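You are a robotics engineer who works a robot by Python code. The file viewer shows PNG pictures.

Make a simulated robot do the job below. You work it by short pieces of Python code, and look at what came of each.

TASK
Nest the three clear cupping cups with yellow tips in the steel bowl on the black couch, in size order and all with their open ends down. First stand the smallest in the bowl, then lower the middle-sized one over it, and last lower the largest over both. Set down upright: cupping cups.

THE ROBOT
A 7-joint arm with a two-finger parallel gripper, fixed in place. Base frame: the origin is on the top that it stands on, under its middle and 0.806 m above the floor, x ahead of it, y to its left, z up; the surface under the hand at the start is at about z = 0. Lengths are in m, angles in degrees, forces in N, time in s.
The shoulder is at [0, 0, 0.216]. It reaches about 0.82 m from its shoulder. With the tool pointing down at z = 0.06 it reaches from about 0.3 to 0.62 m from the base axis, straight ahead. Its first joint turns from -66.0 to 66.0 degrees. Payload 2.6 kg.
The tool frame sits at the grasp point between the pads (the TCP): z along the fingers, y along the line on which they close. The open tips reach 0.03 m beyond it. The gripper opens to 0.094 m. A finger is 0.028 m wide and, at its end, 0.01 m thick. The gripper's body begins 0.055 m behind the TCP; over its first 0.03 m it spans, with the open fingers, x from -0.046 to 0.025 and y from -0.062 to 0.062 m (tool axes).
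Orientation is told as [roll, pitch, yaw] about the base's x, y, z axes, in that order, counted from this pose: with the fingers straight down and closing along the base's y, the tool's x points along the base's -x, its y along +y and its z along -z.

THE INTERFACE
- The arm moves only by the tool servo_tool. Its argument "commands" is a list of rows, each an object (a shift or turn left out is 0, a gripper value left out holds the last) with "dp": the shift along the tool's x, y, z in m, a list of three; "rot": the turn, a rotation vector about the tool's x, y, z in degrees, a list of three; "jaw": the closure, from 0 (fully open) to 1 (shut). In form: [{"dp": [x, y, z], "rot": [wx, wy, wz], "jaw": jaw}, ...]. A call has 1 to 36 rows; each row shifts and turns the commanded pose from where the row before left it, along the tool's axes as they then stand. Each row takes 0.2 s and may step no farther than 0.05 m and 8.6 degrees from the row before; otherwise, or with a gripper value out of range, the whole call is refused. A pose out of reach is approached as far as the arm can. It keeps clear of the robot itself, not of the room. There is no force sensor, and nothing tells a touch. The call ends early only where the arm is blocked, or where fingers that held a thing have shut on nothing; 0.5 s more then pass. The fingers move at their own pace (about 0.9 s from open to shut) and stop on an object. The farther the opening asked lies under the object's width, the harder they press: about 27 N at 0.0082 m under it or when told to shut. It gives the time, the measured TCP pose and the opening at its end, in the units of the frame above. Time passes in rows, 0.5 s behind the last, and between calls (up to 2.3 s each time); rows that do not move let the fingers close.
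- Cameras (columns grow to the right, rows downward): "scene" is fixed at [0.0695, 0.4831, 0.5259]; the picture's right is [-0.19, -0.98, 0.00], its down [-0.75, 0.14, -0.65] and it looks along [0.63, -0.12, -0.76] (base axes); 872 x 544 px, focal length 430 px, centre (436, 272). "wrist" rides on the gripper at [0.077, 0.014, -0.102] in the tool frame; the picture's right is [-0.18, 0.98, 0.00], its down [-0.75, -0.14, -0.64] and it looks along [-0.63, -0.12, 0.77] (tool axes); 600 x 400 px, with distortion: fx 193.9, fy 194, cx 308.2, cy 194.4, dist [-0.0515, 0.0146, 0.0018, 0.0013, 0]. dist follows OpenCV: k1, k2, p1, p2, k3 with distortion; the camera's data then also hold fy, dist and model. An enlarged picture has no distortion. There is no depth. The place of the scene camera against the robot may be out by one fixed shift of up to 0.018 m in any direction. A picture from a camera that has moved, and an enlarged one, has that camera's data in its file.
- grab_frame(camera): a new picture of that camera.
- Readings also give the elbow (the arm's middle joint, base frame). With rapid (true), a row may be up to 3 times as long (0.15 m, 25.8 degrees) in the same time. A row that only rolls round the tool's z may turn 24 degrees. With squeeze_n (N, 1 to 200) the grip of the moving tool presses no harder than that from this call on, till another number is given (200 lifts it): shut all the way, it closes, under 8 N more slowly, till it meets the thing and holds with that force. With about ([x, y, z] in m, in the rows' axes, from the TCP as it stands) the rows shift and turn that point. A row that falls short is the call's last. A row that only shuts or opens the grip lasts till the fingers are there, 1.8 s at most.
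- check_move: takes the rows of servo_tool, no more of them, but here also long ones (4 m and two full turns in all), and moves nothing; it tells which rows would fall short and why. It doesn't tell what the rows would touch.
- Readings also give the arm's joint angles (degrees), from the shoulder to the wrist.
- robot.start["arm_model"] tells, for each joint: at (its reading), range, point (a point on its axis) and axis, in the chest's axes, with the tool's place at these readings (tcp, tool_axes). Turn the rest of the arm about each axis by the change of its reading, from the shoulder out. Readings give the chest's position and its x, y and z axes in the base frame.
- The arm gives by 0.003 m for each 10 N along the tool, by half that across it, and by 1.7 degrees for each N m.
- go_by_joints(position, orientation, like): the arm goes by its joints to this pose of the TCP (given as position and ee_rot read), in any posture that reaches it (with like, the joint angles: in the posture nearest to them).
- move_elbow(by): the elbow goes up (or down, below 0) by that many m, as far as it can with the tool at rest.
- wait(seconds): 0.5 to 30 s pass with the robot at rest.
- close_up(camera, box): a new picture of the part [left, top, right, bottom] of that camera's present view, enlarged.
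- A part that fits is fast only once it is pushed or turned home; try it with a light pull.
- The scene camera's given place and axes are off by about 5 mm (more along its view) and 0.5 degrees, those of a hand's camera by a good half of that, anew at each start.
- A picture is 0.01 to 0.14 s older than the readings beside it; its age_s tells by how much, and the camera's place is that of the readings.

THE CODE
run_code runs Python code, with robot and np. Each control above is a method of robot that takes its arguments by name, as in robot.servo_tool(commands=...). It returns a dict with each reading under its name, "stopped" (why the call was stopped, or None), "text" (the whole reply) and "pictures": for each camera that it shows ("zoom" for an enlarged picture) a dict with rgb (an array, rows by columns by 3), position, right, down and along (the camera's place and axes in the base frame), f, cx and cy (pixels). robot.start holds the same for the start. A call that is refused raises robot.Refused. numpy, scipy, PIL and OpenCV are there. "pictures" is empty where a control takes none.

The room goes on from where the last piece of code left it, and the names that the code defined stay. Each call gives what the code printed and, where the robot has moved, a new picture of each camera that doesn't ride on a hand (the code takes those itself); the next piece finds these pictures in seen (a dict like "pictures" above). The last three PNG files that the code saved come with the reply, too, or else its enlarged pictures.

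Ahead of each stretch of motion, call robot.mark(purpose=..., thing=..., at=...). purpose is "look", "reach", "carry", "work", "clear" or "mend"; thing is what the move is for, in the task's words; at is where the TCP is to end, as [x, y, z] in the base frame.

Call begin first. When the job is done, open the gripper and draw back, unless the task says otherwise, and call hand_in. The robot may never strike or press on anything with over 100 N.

Request:
begin()

```text
The code runs in /workdir/runs/start0.
time_s: 0.0
position: [0.2557, 0.3204, 0.2786]
ee_rot: [0.0, 0.0, -0.1]
opening: 0.0942
joint angles: [-48.5, 13.5, 3.7, 87.7, -29.2, 94.3, 24.0]
elbow: [0.0644, 0.077, 0.5118]
chest position: [0.0003, -0.0004, 0.2162]
chest axes: [[1.0, 0.0, 0.0], [0.0, 1.0, 0.0], [0.0, 0.0, 1.0]]
at 0 s; pictures: scene
```

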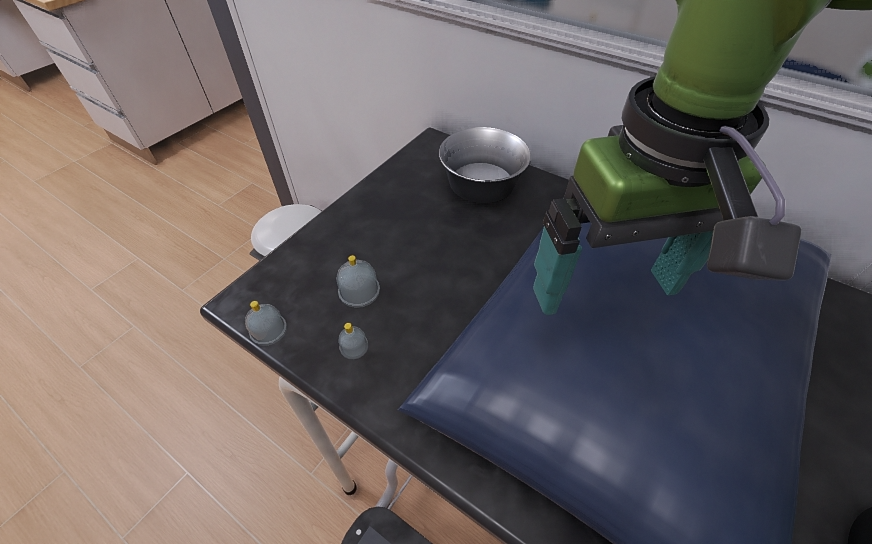

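```python
from PIL import Image
print(robot.start.keys())
print(robot.start['arm_model'])
print(robot.start['text'])
p=robot.start['pictures']
for k in p: print(k,{a:b for a,b in p[k].items() if a!='rgb'})
z1=robot.close_up(camera='scene',box=[230,240,410,375])
z2=robot.close_up(camera='scene',box=[420,110,555,215])
w=robot.grab_frame(camera='wrist')
for n,r in (('z1',z1),('z2',z2),('w',w)):
    for k,v in r['pictures'].items():
        print(n,k,{a:b for a,b in v.items() if a!='rgb'},v['rgb'].shape)
        Image.fromarray(v['rgb']).save(n+'.png')
```

```text
dict_keys(['stopped', 'text', 'time_s', 'position', 'ee_rot', 'opening', 'joint angles', 'elbow', 'chest position', 'chest axes', 'pictures', 'arm_model'])
{'at': [-48.54, 13.55, 3.68, 87.68, -29.2, 94.28, 23.96], 'range': [[-64.0, 64.0], [-84.0, 118.0], [-147.0, 147.0], [2.0, 147.0], [-164.0, 164.0], [-164.0, 164.0], [-172.0, 172.0]], 'point': [[0.0, 0.0, -0.116], [0.0, 0.0, 0.0], [0.0144, 0.0163, 0.0904], [0.0646, 0.0758, 0.2949], [0.1278, 0.1568, 0.3029], [0.2543, 0.3204, 0.262], [0.2543, 0.3204, 0.197]], 'axis': [[0.0, 0.0, -1.0], [-0.7494, 0.6621, 0.0], [0.1551, 0.1755, 0.9722], [-0.7891, 0.614, 0.015], [0.6001, 0.776, -0.1941], [-0.3516, 0.7913, -0.5001], [0.0, 0.0, -1.0]], 'slides': [False, False, False, False, False, False, False], 'tcp': [0.2543, 0.3204, 0.062], 'tool_axes': [[-1.0, 0.0001, 0.0], [0.0001, 1.0, 0.0], [0.0, 0.0, -1.0]]}
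time_s: 0.0
position: [0.2557, 0.3204, 0.2786]
ee_rot: [0.0, 0.0, -0.1]
opening: 0.0942
joint angles: [-48.5, 13.5, 3.7, 87.7, -29.2, 94.3, 24.0]
elbow: [0.0644, 0.077, 0.5118]
chest position: [0.0003, -0.0004, 0.2162]
chest axes: [[1.0, 0.0, 0.0], [0.0, 1.0, 0.0], [0.0, 0.0, 1.0]]
scene {'position': array([0.0695, 0.4831, 0.5259]), 'right': array([-0.1854, -0.9827,  0.    ]), 'down': array([-0.7507,  0.1417, -0.6453]), 'along': array([ 0.6341, -0.1197, -0.7639]), 'f': 430.3, 'cx': 436.0, 'cy': 272.0, 'age_s': 0.032}
wrist {'position': array([0.1771, 0.3353, 0.3794]), 'right': array([0.1847, 0.9828, 0.    ]), 'down': array([ 0.7539, -0.1418,  0.6416]), 'along': array([ 0.6305, -0.1184, -0.7671]), 'f': 193.9, 'cx': 308.2, 'cy': 194.4, 'fy': 194.0, 'dist': array([-0.0515,  0.0146,  0.0018,  0.0013,  0.    ]), 'model': 'radial', 'age_s': 0.033}
z1 zoom {'position': array([0.0695, 0.4831, 0.5259]), 'right': array([-0.1854, -0.9827,  0.    ]), 'down': array([-0.7507,  0.1417, -0.6453]), 'along': array([ 0.6341, -0.1197, -0.7639]), 'f': 1734.0, 'cx': 903.4, 'cy': 128.9, 'age_s': 0.032} (544, 872, 3)
z2 zoom {'position': array([0.0695, 0.4831, 0.5259]), 'right': array([-0.1854, -0.9827,  0.    ]), 'down': array([-0.7507,  0.1417, -0.6453]), 'along': array([ 0.6341, -0.1197, -0.7639]), 'f': 2229.4, 'cx': 169.2, 'cy': 839.3, 'age_s': 0.032} (544, 872, 3)
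w wrist {'position': array([0.1771, 0.3353, 0.3794]), 'right': array([0.1847, 0.9828, 0.    ]), 'down': array([ 0.7539, -0.1418,  0.6416]), 'along': array([ 0.6305, -0.1184, -0.7671]), 'f': 193.9, 'cx': 308.2, 'cy': 194.4, 'fy': 194.0, 'dist': array([-0.0515,  0.0146,  0.0018,  0.0013,  0.    ]), 'model': 'radial', 'age_s': 0.033} (400, 600, 3)
at 0 s; pictures: z1.png, z2.png, w.png
```

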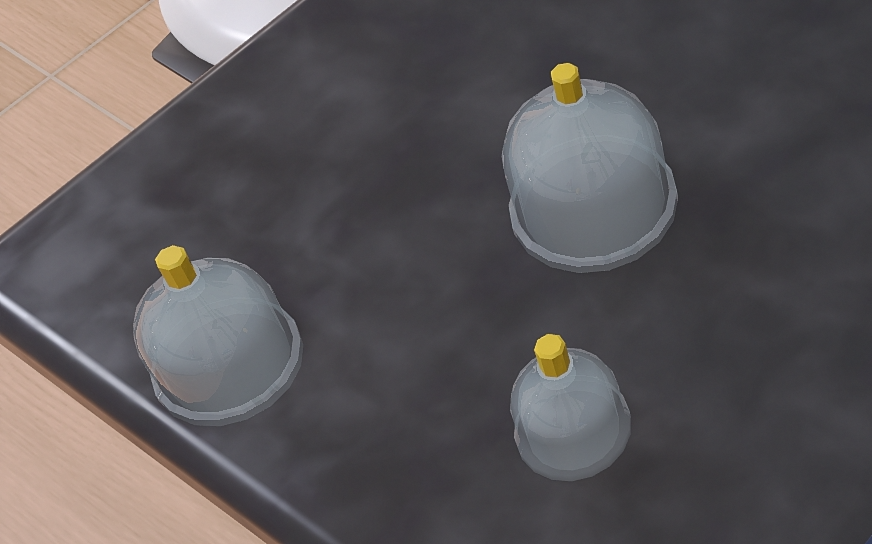

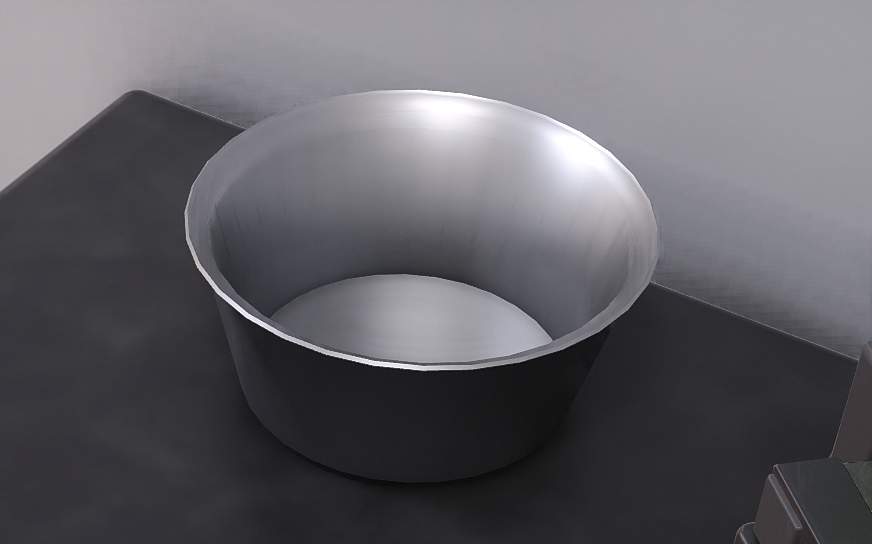

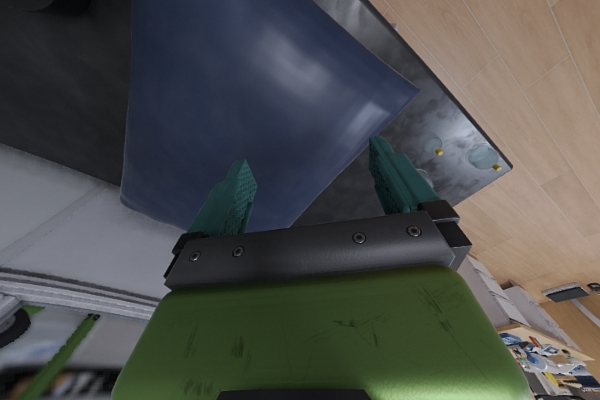

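```python
import cv2
def ray(c,u,v):
    if 'dist' in c and c['dist'] is not None:
        K=np.array([[c['f'],0,c['cx']],[0,c.get('fy',c['f']),c['cy']],[0,0,1]])
        x,y=cv2.undistortPoints(np.array([[[u,v]]],float),K,np.array(c['dist']))[0,0]
    else:
        x=(u-c['cx'])/c['f'];y=(v-c['cy'])/c.get('fy',c['f'])
    d=c['right']*x+c['down']*y+c['along']
    return np.array(c['position']),d/np.linalg.norm(d)
def onz(c,u,v,z=0):
    o,d=ray(c,u,v);return o+d*(z-o[2])/d[2]
def proj(c,P):
    P=np.atleast_2d(P)-c['position']
    x=P@c['right']/(P@c['along']);y=P@c['down']/(P@c['along'])
    if 'dist' in c and c['dist'] is not None:
        k1,k2,p1,p2,k3=c['dist'];r2=x*x+y*y
        s=1+k1*r2+k2*r2**2+k3*r2**3
        x,y=x*s+2*p1*x*y+p2*(r2+2*x*x),y*s+p1*(r2+2*y*y)+2*p2*x*y
    return np.stack([c['cx']+c['f']*x,c['cy']+c.get('fy',c['f'])*y],1)
def tri(rays):
    A=np.zeros((3,3));b=np.zeros(3)
    for o,d in rays:
        M=np.eye(3)-np.outer(d,d);A+=M;b+=M@o
    P=np.linalg.solve(A,b)
    return P,[np.linalg.norm(np.cross(P-o,d)) for o,d in rays]
def zoom(cam,box,name=None):
    c=robot.close_up(camera=cam,box=[int(b) for b in box])['pictures']['zoom']
    if name: Image.fromarray(c['rgb']).save(name+'.png')
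    return c
Z1=z1['pictures']['zoom'];Z2=z2['pictures']['zoom'];W0=w['pictures']['wrist'];S0=robot.start['pictures']['scene']
for n,uv in dict(L=(593,203),M=(225,358),S=(572,428)).items(): print(n,onz(Z1,*uv))
print('bowl',onz(Z2,410,370))
for uv in [(203,311),(431,128),(530,165),(500,535),(402,408),(830,256),(545,230)]: print(uv,onz(S0,*uv))
WZ0=zoom('wrist',[410,115,520,190],'wz0')
print({a:b for a,b in WZ0.items() if a!='rgb'})
```

```text
L [0.49156701 0.52447333 0.        ]
M [0.44570572 0.65866921 0.        ]
S [0.39400459 0.53871462 0.        ]
bowl [0.71601015 0.26901663 0.        ]
(203, 311) [0.49568276 0.75504412 0.        ]
(431, 128) [0.9212631  0.33366445 0.        ]
(530, 165) [0.74951169 0.16098335 0.        ]
(500, 535) [0.1365575  0.40171475 0.        ]
(402, 408) [0.29308727 0.48458513 0.        ]
(830, 256) [ 0.41937748 -0.24527103  0.        ]
(545, 230) [0.56500847 0.19613809 0.        ]
{'position': array([0.1771, 0.3353, 0.3794]), 'right': array([0.1847, 0.9828, 0.    ]), 'down': array([ 0.7539, -0.1418,  0.6416]), 'along': array([ 0.6305, -0.1184, -0.7671]), 'f': 972.5, 'cx': -512.2, 'cy': 418.6, 'age_s': 0.033}
at 0 s; pictures: wz0.png
```

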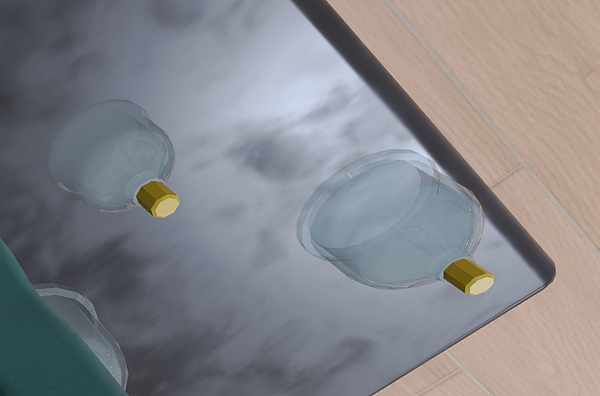

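```python
print('S tip',tri([ray(Z1,550,345),ray(WZ0,166,206.5)]))
print('M tip',tri([ray(Z1,171,256),ray(WZ0,482,286)]))
print('corner',tri([ray(S0,202,311),ray(WZ0,556,272)]))
print('pillow corner',tri([ray(S0,401,408),ray(W0,419.5,90.5)]))
print('pillow corner2',tri([ray(S0,830,256),ray(W0,121,203)]))
ZS=zoom('scene',[353-73,341-45,353+73,341+46],'zs')
ZM=zoom('scene',[265-73,323-45,265+73,323+46],'zm')
ZL=zoom('scene',[357-73,282-45,357+73,282+46],'zl')
```

```text
S tip (array([0.37662797, 0.53533354, 0.07636203]), [np.float64(0.0006520274338999251), np.float64(0.0006520274338998508)])
M tip (array([0.42668869, 0.64966206, 0.08341137]), [np.float64(0.0010859439847924427), np.float64(0.001085943984792459)])
corner (array([0.47927949, 0.74645956, 0.01863028]), [np.float64(0.0012210156418593003), np.float64(0.0012210156418592422)])
pillow corner (array([0.26648547, 0.48575547, 0.06562723]), [np.float64(0.0010423199913862714), np.float64(0.0010423199913862345)])
pillow corner2 (array([ 0.4737362 , -0.35738136, -0.08041305]), [np.float64(0.0007270240044078627), np.float64(0.0007270240044079669)])
at 0 s; pictures: zs.png, zm.png, zl.png
```

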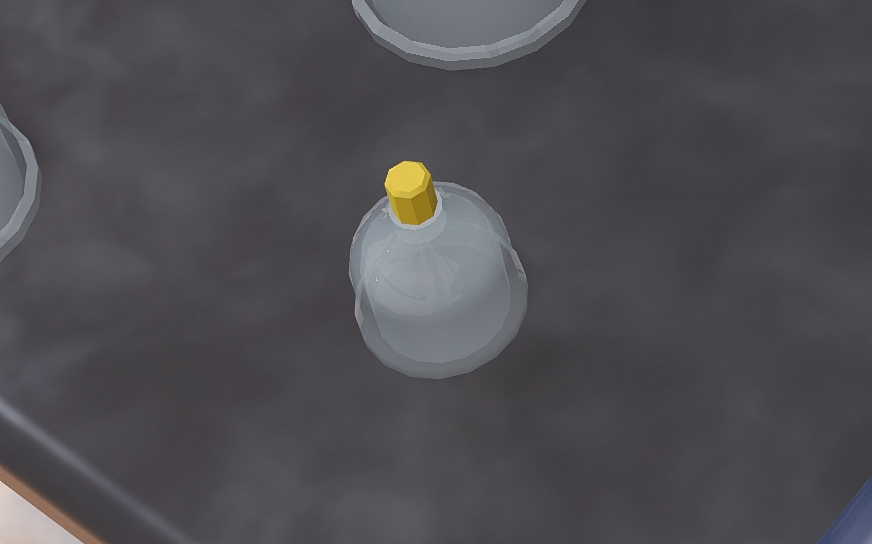

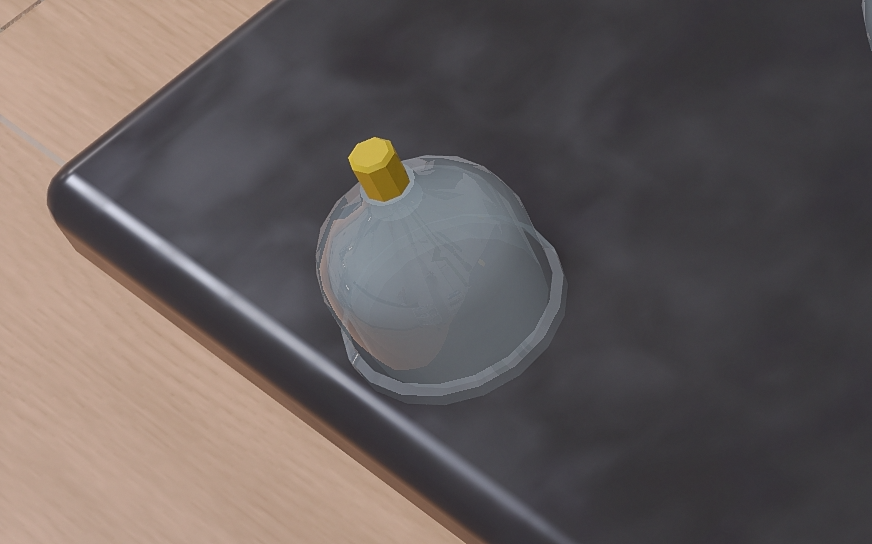

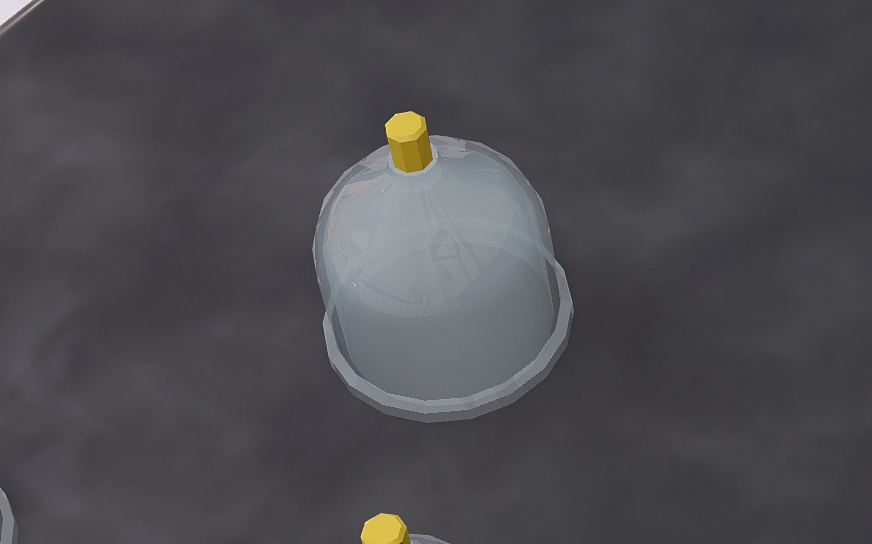

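```python
from scipy.spatial.transform import Rotation as Rot
R0=np.diag([-1.,1,-1])
def Rof(rpy): return Rot.from_euler('xyz',rpy,degrees=True).as_matrix()@R0
def rpyof(R): return Rot.from_matrix(R@R0.T).as_euler('xyz',degrees=True)
P_start=np.array(robot.start['position']);R_start=Rof(robot.start['ee_rot'])
def fingerpts(P,R,op):
    pts=[]
    for s in (1,-1):
        for x in (-0.014,0,0.014):
            for y in (op/2,op/2+0.01):
                pts.append(P+R@np.array([x,s*y,0.03]))
    return np.array(pts)
def draw(c,pts,name,col=(255,0,0),img=None,r=2):
    im=c['rgb'].copy() if img is None else img
    for u,v in proj(c,pts):
        if abs(u)<5000 and abs(v)<5000: cv2.circle(im,(int(round(u*16)),int(round(v*16))),int(r*16),col,-1,cv2.LINE_AA,4)
    if name: Image.fromarray(im).save(name+'.png')
    return im
ZF=zoom('scene',[515,190,735,328])
draw(ZF,fingerpts(P_start,R_start,0.0942),'zf')
WF=zoom('wrist',[170,100,470,300])
draw(WF,fingerpts(P_start,R_start,0.0942),'wf')
```

```text
at 0 s; pictures: zf.png, wf.png
```

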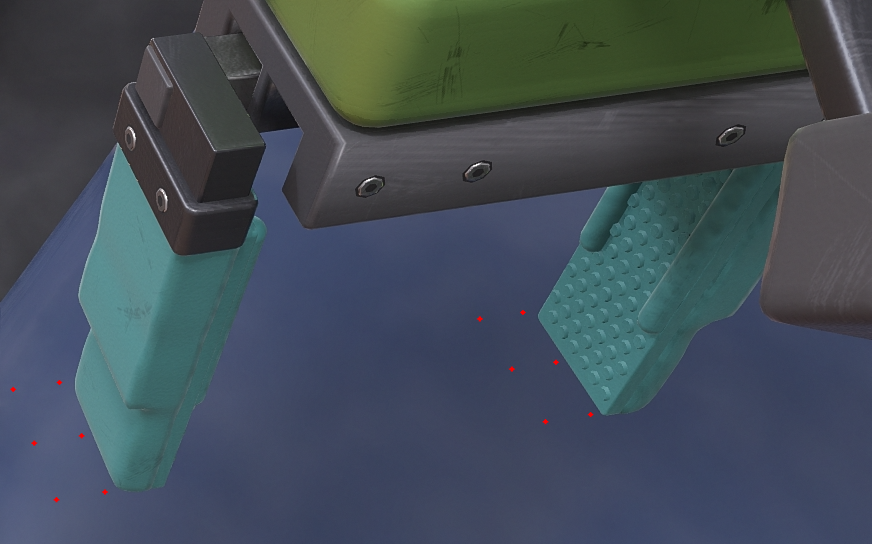

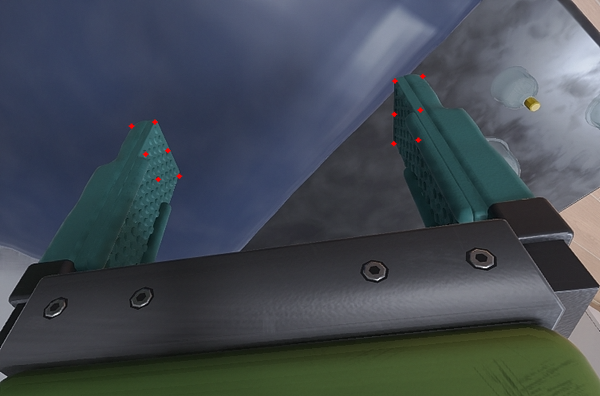

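```python
from scipy.optimize import least_squares
def adj(c,dt,dr):
    Rr=Rot.from_rotvec(dr).as_matrix();d=dict(c)
    d['position']=np.array(c['position'])+dt
    for k in('right','down','along'): d[k]=Rr@c[k]
    return d
fp=lambda x,y: P_start+R_start@np.array([x,y,0.03])
fobs=[(fp(-0.014,-0.0471),(539,316)),(fp(0.014,-0.0471),(605,415)),(fp(0.014,0.0471),(165,488)),(fp(0.014,0.0571),(116,491)),(fp(-0.014,0.0571),(73,385))]
def res(x):
    c=adj(ZF,x[:3],x[3:6]);r=[]
    for P,uv in fobs: r+=list((proj(c,P)[0]-uv)/3)
    return np.r_[r,x[:3]/0.011,x[3:6]/np.radians(0.4)]
sol=least_squares(res,np.zeros(6));print(sol.x,sol.fun.round(1))
xs=sol.x
A=lambda c:adj(c,xs[:3],xs[3:6])
print('S tip',tri([ray(A(ZS),408,177),ray(WZ0,166,206.5)]))
print('M tip',tri([ray(A(ZM),370.5,153),ray(WZ0,482,286)]))
print('corner',tri([ray(A(S0),202,311),ray(WZ0,556,272)]))
def circ(c,pts,z):
    Q=np.array([onz(c,u,v,z)[:2] for u,v in pts])
    s=least_squares(lambda x:np.linalg.norm(Q-x[:2],axis=1)-x[2],np.r_[Q.mean(0),0.03])
    return s.x,np.abs(s.fun).max()
rimS=[(520,327),(503,352),(472,373),(438,379),(405,374),(378,358),(362,337)]
rimM=[(563,315),(545,347),(520,374),(485,395),(447,404),(410,403),(376,391)]
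rimL=[(569,343),(548,378),(515,405),(472,420),(428,422),(387,411),(352,389)]
def height(c,uv,xy):
    s=least_squares(lambda z:proj(c,np.r_[xy,z])[0]-uv,[0.06]);return s.x[0],s.fun
for n,c,pts,tip in(('S',ZS,rimS,(408,177)),('M',ZM,rimM,(370.5,153)),('L',ZL,rimL,(405.5,124))):
    x,e=circ(A(c),pts,0);print(n,x,e,height(A(c),np.array(tip),x[:2]))
brim=[(185,215),(196,175),(240,133),(320,100),(410,89),(500,101),(580,132),(640,184),(660,240),(645,290),(590,337),(510,364),(425,371),(340,360),(260,326),(205,276),(188,243)]
bbase=[(255,415),(290,449),(340,473),(420,483),(490,474),(540,447)]
bfloor=[(272,316),(300,296),(340,280),(400,274),(450,280),(500,297),(535,320),(552,340)]
print('base',circ(A(Z2),bbase,0))
print('floor',circ(A(Z2),bfloor,0.003))
for z in (0.05,0.06,0.07,0.08): print(z,circ(A(Z2),brim,z))
```

```text
[ 0.00079937  0.01086845 -0.00062176  0.00191377 -0.00082377  0.00362477] [-0.6 -0.6  0.2  0.6  0.3 -0.6  0.5  0.9 -0.5 -0.4  0.1  1.  -0.1  0.3
 -0.1  0.5]
S tip (array([0.39254756, 0.55083832, 0.05325129]), [np.float64(0.0012903939318764685), np.float64(0.0012903939318765136)])
M tip (array([0.44311791, 0.67042783, 0.06381797]), [np.float64(0.001086738643532396), np.float64(0.0010867386435325181)])
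corner (array([ 0.49758638,  0.77146975, -0.00336944]), [np.float64(0.0012032113277996733), np.float64(0.0012032113277996835)])
S [0.39363676 0.55105593 0.01959155] 0.00034264069828138233 (np.float64(0.053908009217286425), array([-0.6054588 ,  0.17356625]))
M [0.44345759 0.67042178 0.02543237] 0.0002874613680619309 (np.float64(0.06497705589783079), array([-1.04644255,  0.57740671]))
L [0.49003094 0.53633443 0.0307192 ] 0.0003788617495780952 (np.float64(0.07778057404736449), array([ 3.63466876, -0.81327075]))
base (array([0.71474953, 0.28560982, 0.06178787]), np.float64(0.0005855887569290522))
floor (array([0.7149222 , 0.28572975, 0.05877862]), np.float64(0.0003673531905445046))
0.05 (array([0.73921349, 0.27771525, 0.08679061]), np.float64(0.0011244244366032385))
0.06 (array([0.72513934, 0.28226528, 0.08496451]), np.float64(0.0011007662005863839))
0.07 (array([0.71106518, 0.28681531, 0.08313841]), np.float64(0.0010771079650727516))
0.08 (array([0.69699102, 0.29136535, 0.08131231]), np.float64(0.0010534497290045353))
at 0 s; pictures: none, as the robot has not moved
```

```python
ZG=zoom('scene',[480,60,860,320],'zg')
ZG2=zoom('scene',[525,120,705,260],'zg2')
ZP=zoom('scene',[380,200,872,544],'zp')
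```

```text
at 0 s; pictures: zg.png, zg2.png, zp.png
```

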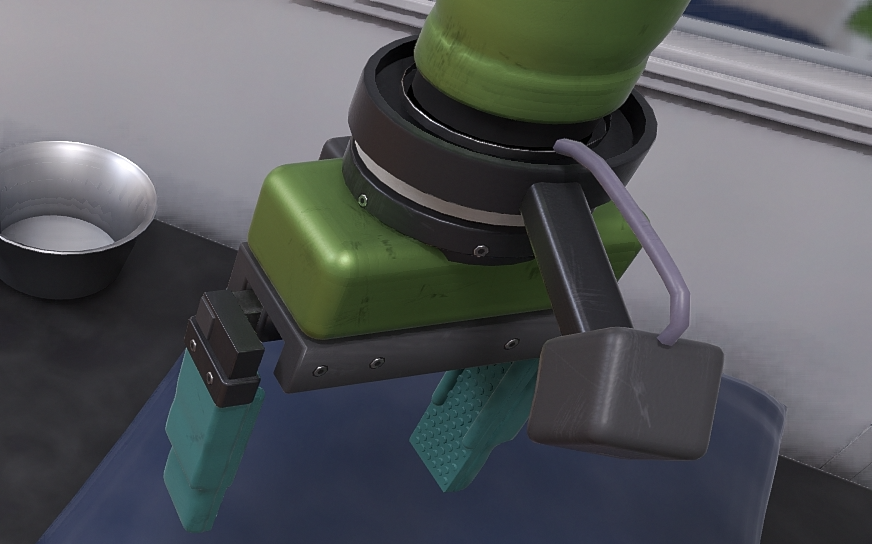

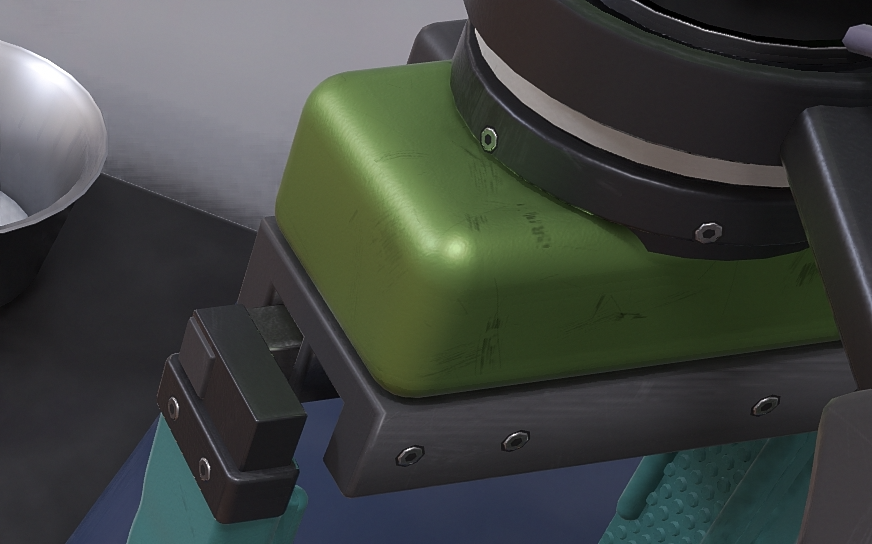

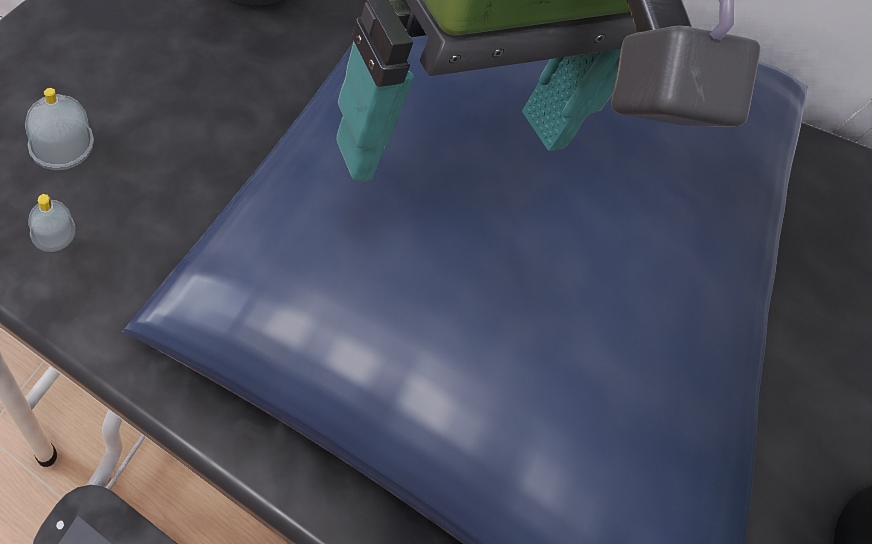

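```python
def tool_on(c,u,v,ax,val,P=None,R=None):
    P=P_start if P is None else P;R=R_start if R is None else R
    o,d=ray(c,u,v);o=R.T@(o-P);d=R.T@d
    return (o+d*(val-o[ax])/d[ax]).round(4)
G2=A(ZG2);G=A(ZG);F=A(ZF)
a=tool_on(G2,349,496,2,-0.055);print('rail bottom near',a)
P,e=tri([ray(G2,410,455),ray(WF,481,258)]);print('screw',R_start.T@(P-P_start),e)
P,e=tri([ray(G2,515,440),ray(WF,375,270)]);print('screw',R_start.T@(P-P_start),e)
P,e=tri([ray(G2,765,405),ray(WF,141,298)]);print('screw',R_start.T@(P-P_start),e)
for n,uv in dict(railtopnear=(384,408),railtopfar=(264,217),greentopfar=(322,82),greentopnear=(455,250)).items(): print(n,tool_on(G2,*uv,1,a[1]))
print('box',tool_on(G2,420,25,0,-0.046))
for uv in [(127,408),(78,297),(118,145),(180,254),(90,328)]: print('finger',uv,tool_on(F,*uv,1,0.061))
for uv in [(650,333),(590,250)]: print('lip',uv,tool_on(F,*uv,1,-0.046))
print('pillow corner',tri([ray(A(ZP),123,330),ray(W0,419.5,90.5)]))
print('pillow corner2',tri([ray(A(ZP),808,88),ray(W0,121,203)]))
for uv in [(123,330),(250,178),(350,47),(808,88),(765,330),(460,540)]: print(uv,onz(A(ZP),*uv,0.045))
AM=robot.start['arm_model'];CH=np.array(robot.start['chest position'])
def fk(q,full=False):
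    T=np.eye(4);pts=[]
    for i in range(7):
        ax=np.array(AM['axis'][i]);ax/=np.linalg.norm(ax);p=np.array(AM['point'][i])
        pts.append((T@np.r_[p,1])[:3]+CH)
        Ri=Rot.from_rotvec(ax*np.radians(q[i]-AM['at'][i])).as_matrix()
        Ti=np.eye(4);Ti[:3,:3]=Ri;Ti[:3,3]=p-Ri@p;T=T@Ti
    P=(T@np.r_[AM['tcp'],1])[:3]+CH;R=T[:3,:3]@np.array(AM['tool_axes']).T
    return (P,R,np.array(pts)) if full else (P,R)
for q4 in (2,6,11,15,20,25,30,40):
    q=list(AM['at']);q[3]=q4;P,R,pts=fk(q,True);print(q4,np.linalg.norm(pts[5]-pts[1]))
print(fk(np.zeros(7),True))
```

```text
rail bottom near [ 0.0244  0.0467 -0.055 ]
screw [ 0.02471442  0.03889934 -0.06191961] [np.float64(0.0007451173266983757), np.float64(0.0007451173266982821)]
screw [ 0.02477547  0.02159826 -0.06204048] [np.float64(0.0008081423273554726), np.float64(0.0008081423273554566)]
screw [ 0.02353905 -0.02187555 -0.06119049] [np.float64(0.0007104726544620093), np.float64(0.0007104726544619336)]
railtopnear [ 0.0245  0.0467 -0.074 ]
railtopfar [-0.0225  0.0467 -0.0738]
greentopfar [-0.0174  0.0467 -0.1027]
greentopnear [ 0.0259  0.0467 -0.1045]
box [-0.046   0.0138 -0.0917]
finger (127, 408) [0.0141 0.061  0.0011]
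finger (78, 297) [-0.0135  0.061   0.0013]
finger (118, 145) [-0.0134  0.061  -0.0394]
finger (180, 254) [ 0.0151  0.061  -0.0417]
finger (90, 328) [-0.0061  0.061   0.0019]
lip (650, 333) [ 0.0126 -0.046   0.0047]
lip (590, 250) [-0.0097 -0.046   0.0049]
pillow corner (array([0.27733192, 0.500973  , 0.03616296]), [np.float64(0.0013195988291225063), np.float64(0.0013195988291225527)])
pillow corner2 (array([ 0.40507427, -0.19667211,  0.02640975]), [np.float64(0.00034586636892994655), np.float64(0.0003458663689299775)])
(123, 330) [0.27495052 0.50119384 0.045     ]
(250, 178) [0.38854038 0.37732549 0.045     ]
(350, 47) [0.52560416 0.23912172 0.045     ]
(808, 88) [ 0.39220675 -0.17057965  0.045     ]
(765, 330) [0.18963983 0.04200872 0.045     ]
(460, 540) [0.10768016 0.31761188 0.045     ]
2 0.6209329005921578
6 0.6221182330314701
11 0.6225339427070316
15 0.6220132519342464
20 0.6202968560573575
25 0.617399689861398
30 0.6133272682669116
40 0.6016898896352949
(array([ 1.88798250e-04, -4.16169667e-04,  1.03625641e+00]), array([[ 1.00000000e+00,  4.23599571e-06, -7.10127973e-05],
       [-4.23638162e-06,  1.00000000e+00, -5.43419464e-06],
       [ 7.10127746e-05,  5.43449549e-06,  9.99999997e-01]]), array([[ 3.00000000e-04, -4.00000000e-04,  1.00200000e-01],
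       [ 3.00000000e-04, -4.00000000e-04,  2.16200000e-01],
       [ 2.64165429e-04, -3.99129480e-04,  3.09179615e-01],
       [ 2.80695788e-02, -4.10294690e-04,  5.26222004e-01],
       [ 2.60189038e-04, -4.23505282e-04,  6.25448400e-01],
       [ 2.03000810e-04, -4.15082828e-04,  8.36256409e-01],
       [ 1.98384978e-04, -4.15436051e-04,  9.01256409e-01]]))
at 0 s; pictures: none, as the robot has not moved
```

```python
def Rtool(psi,th):
    psi,th=np.radians([psi,th])
    h=np.array([np.cos(psi),np.sin(psi),0]);Z=np.array([0,0,1.])
    z=h*np.cos(th)-Z*np.sin(th);x=h*np.sin(th)+Z*np.cos(th)
    return np.stack([x,np.cross(z,x),z],1)
CORNER=np.array([-0.014,0,0.03])
def pose_corner(xy,zc,psi,th,fwd=0.003):
    R=Rtool(psi,th);h=np.array([np.cos(np.radians(psi)),np.sin(np.radians(psi)),0])
    return np.r_[xy,zc]+fwd*h-R@CORNER,R
lo,hi=np.array(AM['range']).T
def ik(P,R,q0,w=1e-5):
    def r(q):
        p,Rr=fk(q);return np.r_[(p-P),0.2*Rot.from_matrix(Rr@R.T).as_rotvec(),w*(q-q0)*np.array([1,1,3,1,.5,.5,.5])]
    s=least_squares(r,np.clip(q0,lo+.01,hi-.01),bounds=(lo,hi));return s.x,np.linalg.norm(s.fun[:6])
cup=dict(S=np.array([0.3936,0.551]),M=np.array([0.4435,0.6704]),L=np.array([0.490,0.5363]));BW=np.array([0.7148,0.2857])
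for n,(P,R) in dict(S80=pose_corner(cup['S'],0.041,80,40),S70=pose_corner(cup['S'],0.041,70,40),S30=pose_corner(cup['S'],0.041,30,40),SB=pose_corner(BW,0.044,22,40),M=pose_corner(cup['M'],0.052,56.5,28),MB=pose_corner(BW,0.06,22,28),L=pose_corner(cup['L'],0.065,55,40)).items():
    az=-np.degrees(np.arctan2(P[1],P[0]))
    for g in ([az,60,0,50,-80,30,-100],[az,60,0,50,80,-30,100],[az,60,0,50,30,30,100]):
        q,e=ik(P,R,np.array(g,float));print(n,q.round(0),round(e,4))
# profile heights
for n,c,pts in(('S',ZS,dict(top=(408,177),ybot=(415,207),neck=(419,222))),('M',ZM,dict(top=(370.5,153),ybot=(387,184),neck=(394,198))),('L',ZL,dict(top=(405.5,124),ybot=(412,157),neck=(415,173)))):
    for k,uv in pts.items(): print(n,k,height(A(c),np.array(uv),cup[n]))
ims=[cv2.resize(c['rgb'][y-60:y+120,x-90:x+110],None,fx=3,fy=3,interpolation=cv2.INTER_CUBIC) for c,(x,y) in((ZS,(408,177)),(ZM,(380,153)),(ZL,(405,124)))]
Image.fromarray(np.hstack(ims)).save('tips.png')
```

```text
S80 [-47.  56.  -0.  72. -98. -30. -88.] 0.0
S80 [-47.  56.   0.  72.  67.  30.  77.] 0.0
S80 [-47.  56.   1.  72.  67.  29.  77.] 0.0
S70 [-50.  54.   0.  77. -92. -18. -92.] 0.0
S70 [-49.  54.   1.  77.  79.  18.  79.] 0.0
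S70 [-49.  54.   1.  77.  79.  18.  79.] 0.0
S30 [-62.  55.   0.  73. -83.  29. -91.] 0.0
S30 [-61.  55.   1.  73. 111. -29. 104.] 0.0
S30 [-61.  55.   1.  73. 111. -29. 104.] 0.0
SB [ -16.   74.   18.   37.  -36.   25. -172.] 0.0
SB [-18.  73.  13.  37. 164. -24.  17.] 0.0
SB [-23.  73.  -3.  37.  -0.  23. 171.] 0.0
M [ -55.   79.    7.   31.  -23.   10. -169.] 0.0
M [-59.  79.  -7.  31.  17.  10. 165.] 0.0
M [-58.  79.  -5.  31.  11.  10. 169.] 0.0
MB [ -25.   67.   -7.   54.  -43.   -5. -129.] 0.0
MB [-18.  67.   8.  54.  45.  -4. 131.] 0.0
MB [-19.  67.   6.  54.  36.  -4. 142.] 0.0
L [ -33.   62.   26.   60.  -40.   15. -172.] 0.0
L [-47.  59.  -3.  60.  37.  16. 132.] 0.0
L [-46.  59.  -1.  60.  33.  16. 135.] 0.0
S top (np.float64(0.0539727409285189), array([-0.38446999,  0.11016599]))
S ybot (np.float64(0.04210545521619895), array([ 1.09061484, -0.31250466]))
S neck (np.float64(0.035971375510705055), array([ 1.36609494, -0.3914407 ]))
M top (np.float64(0.06494767178163345), array([-0.88476379,  0.48810143]))
M ybot (np.float64(0.05323721848639258), array([-0.4233038 ,  0.23352582]))
M neck (np.float64(0.047901874046786), array([ 0.13133492, -0.0724541 ]))
L top (np.float64(0.07781742314209825), array([ 3.76633742, -0.8425017 ]))
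L ybot (np.float64(0.06617272928369514), array([ 4.60616855, -1.03036568]))
L neck (np.float64(0.06041416959301031), array([ 5.15765426, -1.15372897]))
at 0 s; pictures: tips.png
```

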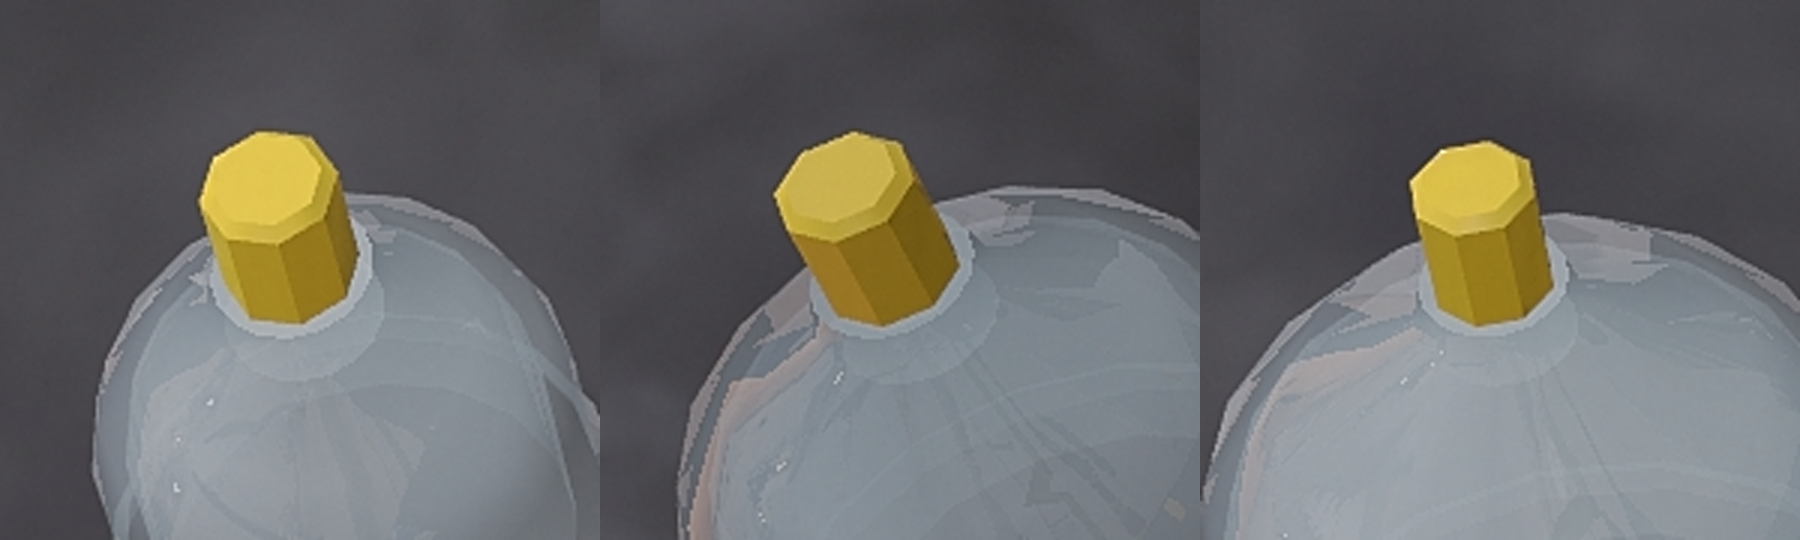

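```python
from scipy.spatial.transform import Slerp
from scipy.interpolate import BSpline
state=dict(P=P_start.copy(),R=R_start.copy(),q=np.array(robot.start['joint angles']),jaw=0.0)
def bpath(ctrl,n=400):
    # smooth B-spline through control poses (P,R); passes first and last
    k=min(2,len(ctrl)-1);m=len(ctrl)
    t=np.r_[[0]*k,np.linspace(0,1,m-k+1),[1]*k]
    Rr=ctrl[-1][1]
    C=np.array([np.r_[P,Rot.from_matrix(Rr.T@R).as_rotvec()] for P,R in ctrl])
    X=BSpline(t,C,k)(np.linspace(0,1,n));return X,Rr
def plan(ctrl,v=0.04,wmax=7.5,acc=0.012,vend=0.0):
    X,Rr=bpath(ctrl)
    ds=np.maximum(np.linalg.norm(np.diff(X[:,:3],axis=0),axis=1),np.degrees(np.linalg.norm(np.diff(X[:,3:],axis=0),axis=1))*v/wmax)+1e-9
    s=np.r_[0,np.cumsum(ds)];sm=(s[1:]+s[:-1])/2
    vel=np.minimum(v,np.minimum(np.sqrt(2*acc*sm),np.sqrt(2*acc*0.6*(s[-1]-sm))))
    T=np.r_[0,np.cumsum(ds/vel)];n=int(np.ceil(T[-1]))
    ts=np.linspace(0,T[-1],n+1)[1:]
    Y=np.stack([np.interp(ts,T,X[:,i]) for i in range(6)],1)
    return [(y[:3],Rr@Rot.from_rotvec(y[3:]).as_matrix()) for y in Y]
def torows(poses,P=None,R=None,jaws=None):
    P=state['P'] if P is None else P;R=state['R'] if R is None else R;rows=[]
    for i,(p,r) in enumerate(poses):
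        row=dict(dp=[float(a) for a in R.T@(p-P)],rot=[float(a) for a in Rot.from_matrix(R.T@r).as_rotvec(degrees=True)])
        if jaws is not None and jaws[i] is not None: row['jaw']=float(jaws[i])
        rows.append(row);P,R=p,r
    return rows
def simq(poses,q=None,show=True):
    q=state['q'].copy() if q is None else q
    for P,R in poses:
        q,e=ik(P,R,q)
        if show: print(P.round(3),q.round(0),round(e,4))
    return q
def boxpts(x,y,z,h=0.004):
    g=[np.linspace(a,b,max(2,int(abs(b-a)/h)+1)) for a,b in(x,y,z)]
    return np.stack(np.meshgrid(*g),-1).reshape(-1,3)
def hand(op):
    d=dict(rail=boxpts((-.025,.025),(-.047,.047),(-.106,-.055)),box=boxpts((-.046,-.025),(-.018,.018),(-.1,-.055)),ring=boxpts((-.047,.047),(-.047,.047),(-.15,-.115),.008))
    d['fing']=np.vstack([boxpts((-.014,.014),(s*op/2,s*(op/2+.011)),(0,.03)) for s in(1,-1)]+[boxpts((-.015,.015),(s*op/2,s*(op/2+.016)),(-.055,0)) for s in(1,-1)])
    return d
bprof=np.array([np.interp(np.linspace(0,2,60),[0,1,2],a) for a in([.059,.075,.0836],[.003,.062,.0675])]).T
def bowl_clear(P,R,op):
    out={}
    for k,pts in hand(op).items():
        Wp=P+pts@R.T;rz=np.c_[np.linalg.norm(Wp[:,:2]-BW,axis=1),Wp[:,2]]
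        out[k]=round(float(np.sqrt(((rz[:,None]-bprof[None])**2).sum(-1)).min()),4)
    return out
for n,a in dict(S=(BW,0.044,33,38),M=(BW,0.056,38,28),M2=(BW,0.064,38,28),L=(BW,0.068,33,36)).items(): print(n,bowl_clear(*pose_corner(*a),0.04))
UP=np.array([0,0,1.])
Pg,Rg=pose_corner(cup['S'],0.0415,74,38,0.002)
Ppre=Pg-0.035*Rg[:,2]+0.02*UP
poses=plan([(state['P'],state['R']),(Ppre+np.array([-0.015,-0.05,0.07]),Rtool(84,43)),(Ppre,Rg)])
q=simq(poses)
print(robot.check_move(commands=torows(poses))['text'])
def up(pose,h): return (pose[0]+h*UP,pose[1])
SB=pose_corner(BW,0.044,33,38,0.002);Mg=pose_corner(cup['M'],0.0525,64,28,0.002);MB=pose_corner(BW,0.06,38,28,0.002);Lg=pose_corner(cup['L'],0.065,62,36,0.002);LB=pose_corner(BW,0.07,33,36,0.002)
seq=poses[::3]+[(Pg,Rg),up((Pg,Rg),0.11),up(SB,0.1),SB,up(SB,0.1),up(Mg,0.08),Mg,up(Mg,0.11),up(MB,0.1),MB,up(MB,0.08),up(Lg,0.06),Lg,up(Lg,0.1),up(LB,0.11),LB]
print(len(seq),robot.check_move(commands=torows(seq))['text'])
```

```text
S {'rail': 0.0202, 'box': 0.0036, 'ring': 0.0624, 'fing': 0.0252}
M {'rail': 0.0187, 'box': 0.0035, 'ring': 0.0632, 'fing': 0.0249}
M2 {'rail': 0.0267, 'box': 0.0089, 'ring': 0.0671, 'fing': 0.0316}
L {'rail': 0.0416, 'box': 0.0246, 'ring': 0.0775, 'fing': 0.0401}
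[0.257 0.323 0.277] [-48.  14.   4.  87. -28.  94.  25.] 0.0
[0.261 0.328 0.274] [-47.  15.   4.  86. -26.  93.  27.] 0.0
[0.267 0.335 0.268] [-46.  17.   3.  86. -23.  91.  31.] 0.0
[0.275 0.345 0.261] [-45.  18.   3.  85. -18.  89.  36.] 0.0
[0.283 0.356 0.254] [-44.  20.   3.  84. -13.  86.  41.] 0.0
[0.291 0.366 0.247] [-43.  22.   3.  84.  -8.  83.  46.] 0.0
[0.299 0.377 0.239] [-42.  23.   3.  84.  -3.  79.  50.] 0.0
[0.307 0.387 0.231] [-41.  25.   3.  84.   2.  75.  55.] 0.0
[0.315 0.398 0.223] [-40.  26.   3.  84.   7.  70.  60.] 0.0
[0.323 0.409 0.214] [-40.  27.   3.  85.  13.  65.  64.] 0.0
[0.331 0.421 0.205] [-40.  29.   3.  86.  19.  60.  69.] 0.0
[0.339 0.432 0.195] [-40.  30.   3.  86.  25.  55.  72.] 0.0
[0.347 0.445 0.184] [-40.  32.   3.  87.  32.  49.  76.] 0.0
[0.355 0.457 0.173] [-40.  34.   3.  87.  39.  43.  78.] 0.0
[0.363 0.471 0.16 ] [-41.  36.   3.  88.  47.  37.  80.] 0.0
[0.37  0.483 0.147] [-42.  39.   3.  87.  56.  32.  79.] 0.0
[0.375 0.494 0.135] [-43.  41.   3.  87.  64.  28.  78.] 0.0
[0.379 0.503 0.124] [-43.  43.   4.  86.  71.  25.  75.] 0.0
[0.382 0.51  0.116] [-44.  45.   4.  85.  77.  23.  72.] 0.0
[0.382 0.512 0.113] [-44.  45.   4.  85.  79.  22.  70.] 0.0
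every row is in reach
23 every row is in reach
at 0 s; pictures: scene
```

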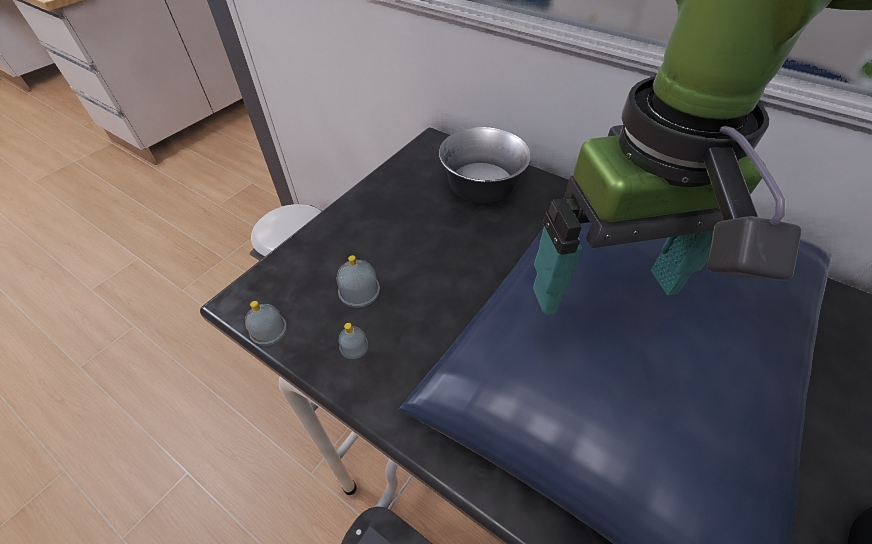

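```python
def go(poses,jaws=None,**kw):
    rows=torows(poses,jaws=jaws)
    r=robot.servo_tool(commands=rows,**kw)
    Pm=np.array(r['position']);Rm=Rof(r['ee_rot'])
    if r['stopped']: state['P'],state['R']=Pm,Rm
    else: state['P'],state['R']=poses[-1]
    state['q']=np.array(r['joint angles']);state['Pm']=Pm;state['Rm']=Rm;state['op']=r['opening']
    print(r['text']);print('stopped',r['stopped'],'err',(Pm-poses[-1][0]).round(4),Rot.from_matrix(Rm@poses[-1][1].T).as_rotvec(degrees=True).round(2))
    return r
Pg,Rg=pose_corner(cup['S'],0.0415,74,40,0.002)
Ppre=Pg-0.035*Rg[:,2]+0.02*UP
poses=plan([(state['P'],state['R']),(Ppre+np.array([-0.015,-0.05,0.07]),Rtool(84,45)),(Ppre,Rg)])
robot.mark(purpose='reach',thing='smallest cupping cup',at=[float(a) for a in Pg])
r=go(poses,jaws=[None]*6+[0.6]*(len(poses)-6))
pose1=(state['Pm'],state['Rm'],state['op'])
W1=robot.grab_frame(camera='wrist')['pictures']['wrist'];Image.fromarray(W1['rgb']).save('w1.png')
def zoomat(cam,c,P,hw,name=None):
    u,v=proj(c,P)[0];hh=hw*(2/3 if cam=='wrist' else 544/872)
    Wd,H=(600,400) if cam=='wrist' else (872,544)
    u=np.clip(u,hw,Wd-hw);v=np.clip(v,hh,H-hh)
    return zoom(cam,[u-hw,v-hh,u+hw,v+hh],name)
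W1S=zoomat('wrist',W1,np.r_[cup['S'],0.05],75,'w1s')
S1=zoomat('scene',A(S0),state['Pm']-0.02*UP,130,'s1')
```

```text
time_s: 4.5
position: [0.3819, 0.5135, 0.1129]
ee_rot: [0.0, 50.0, -105.8]
opening: 0.037
joint angles: [-41.4, 45.9, 8.7, 83.0, 64.3, 19.6, 84.0]
elbow: [0.1786, 0.1649, 0.4121]
joints allow a turn about the tool's z of: [100.0, -360.0]
chest position: [0.0003, -0.0004, 0.2162]
chest axes: [[1.0, 0.0, 0.0], [0.0, 1.0, 0.0], [0.0, 0.0, 1.0]]
stopped None err [-0.001  -0.0002 -0.0011] [0.  0.  0.2]
at 4 s; pictures: scene, w1.png, w1s.png, s1.png
```

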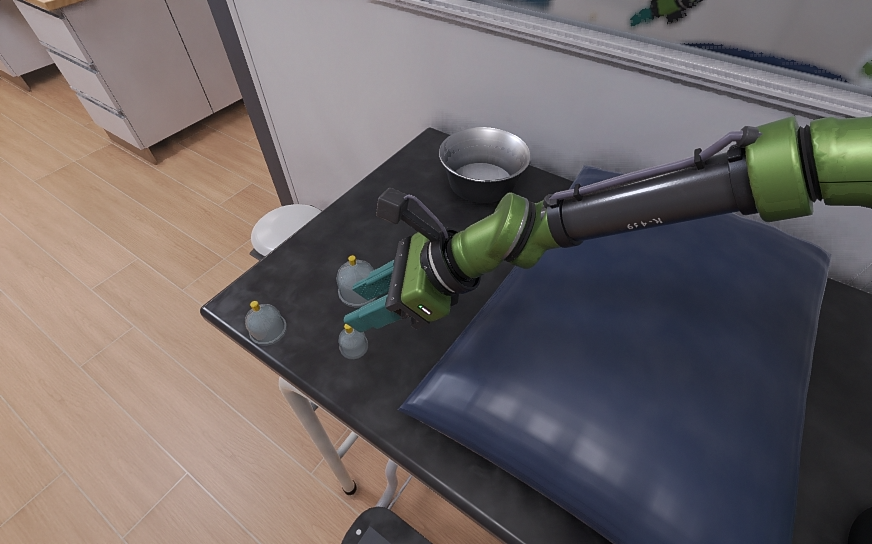

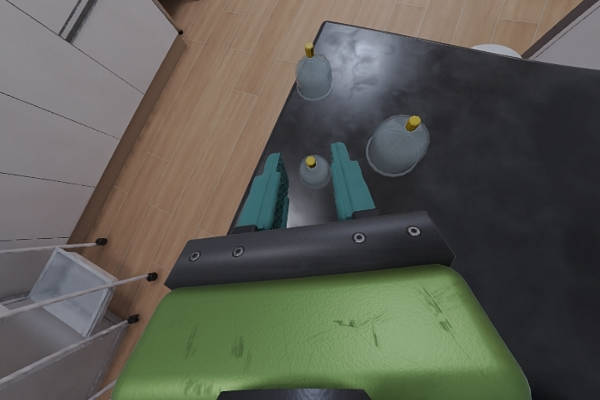

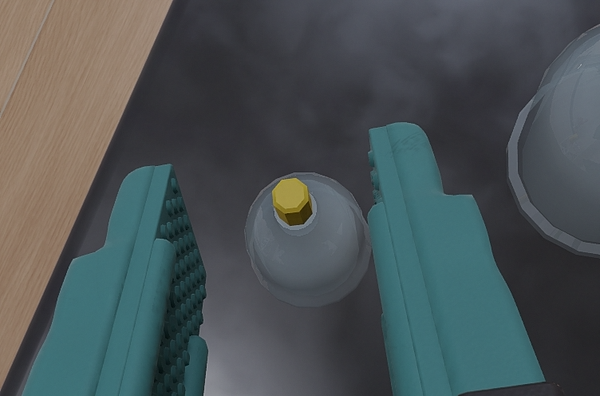

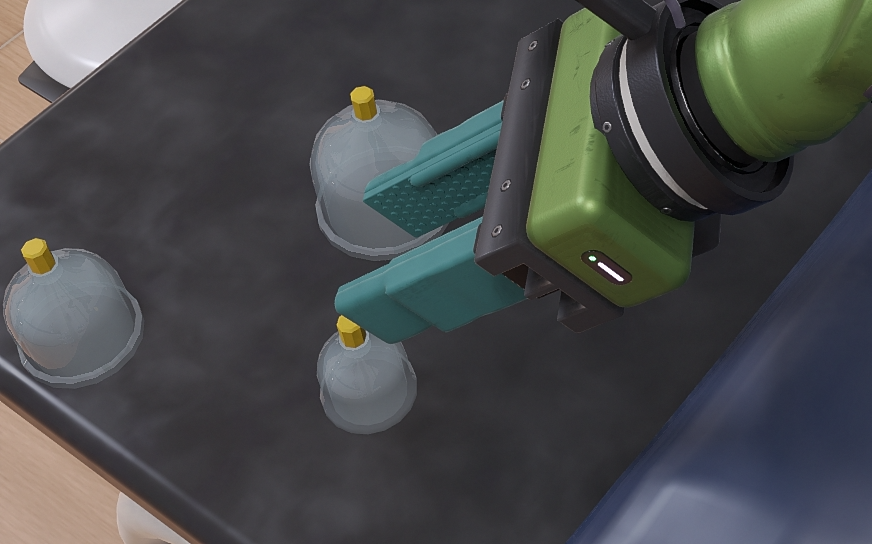

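```python
W1M=zoomat('wrist',W1,np.r_[cup['M'],0.03],54,'w1m')
W1L=zoomat('wrist',W1,np.r_[cup['L'],0.03],60,'w1l')
W1R=zoom('wrist',[180,160,440,333],'w1r')
for n,c,h in(('S',W1S,.054),('M',W1M,.065),('L',W1L,.078)): print(n,proj(c,np.r_[cup[n],h]),proj(c,np.r_[cup[n],0]))
```

```text
S [[298.33582033 196.3623537 ]] [[318.00489695 251.74350657]]
M [[284.62416392  65.77089815]] [[315.12057661 294.11318228]]
L [[389.86750156  85.91814756]] [[257.89493613 251.44089912]]
at 4 s; pictures: w1m.png, w1l.png, w1r.png
```

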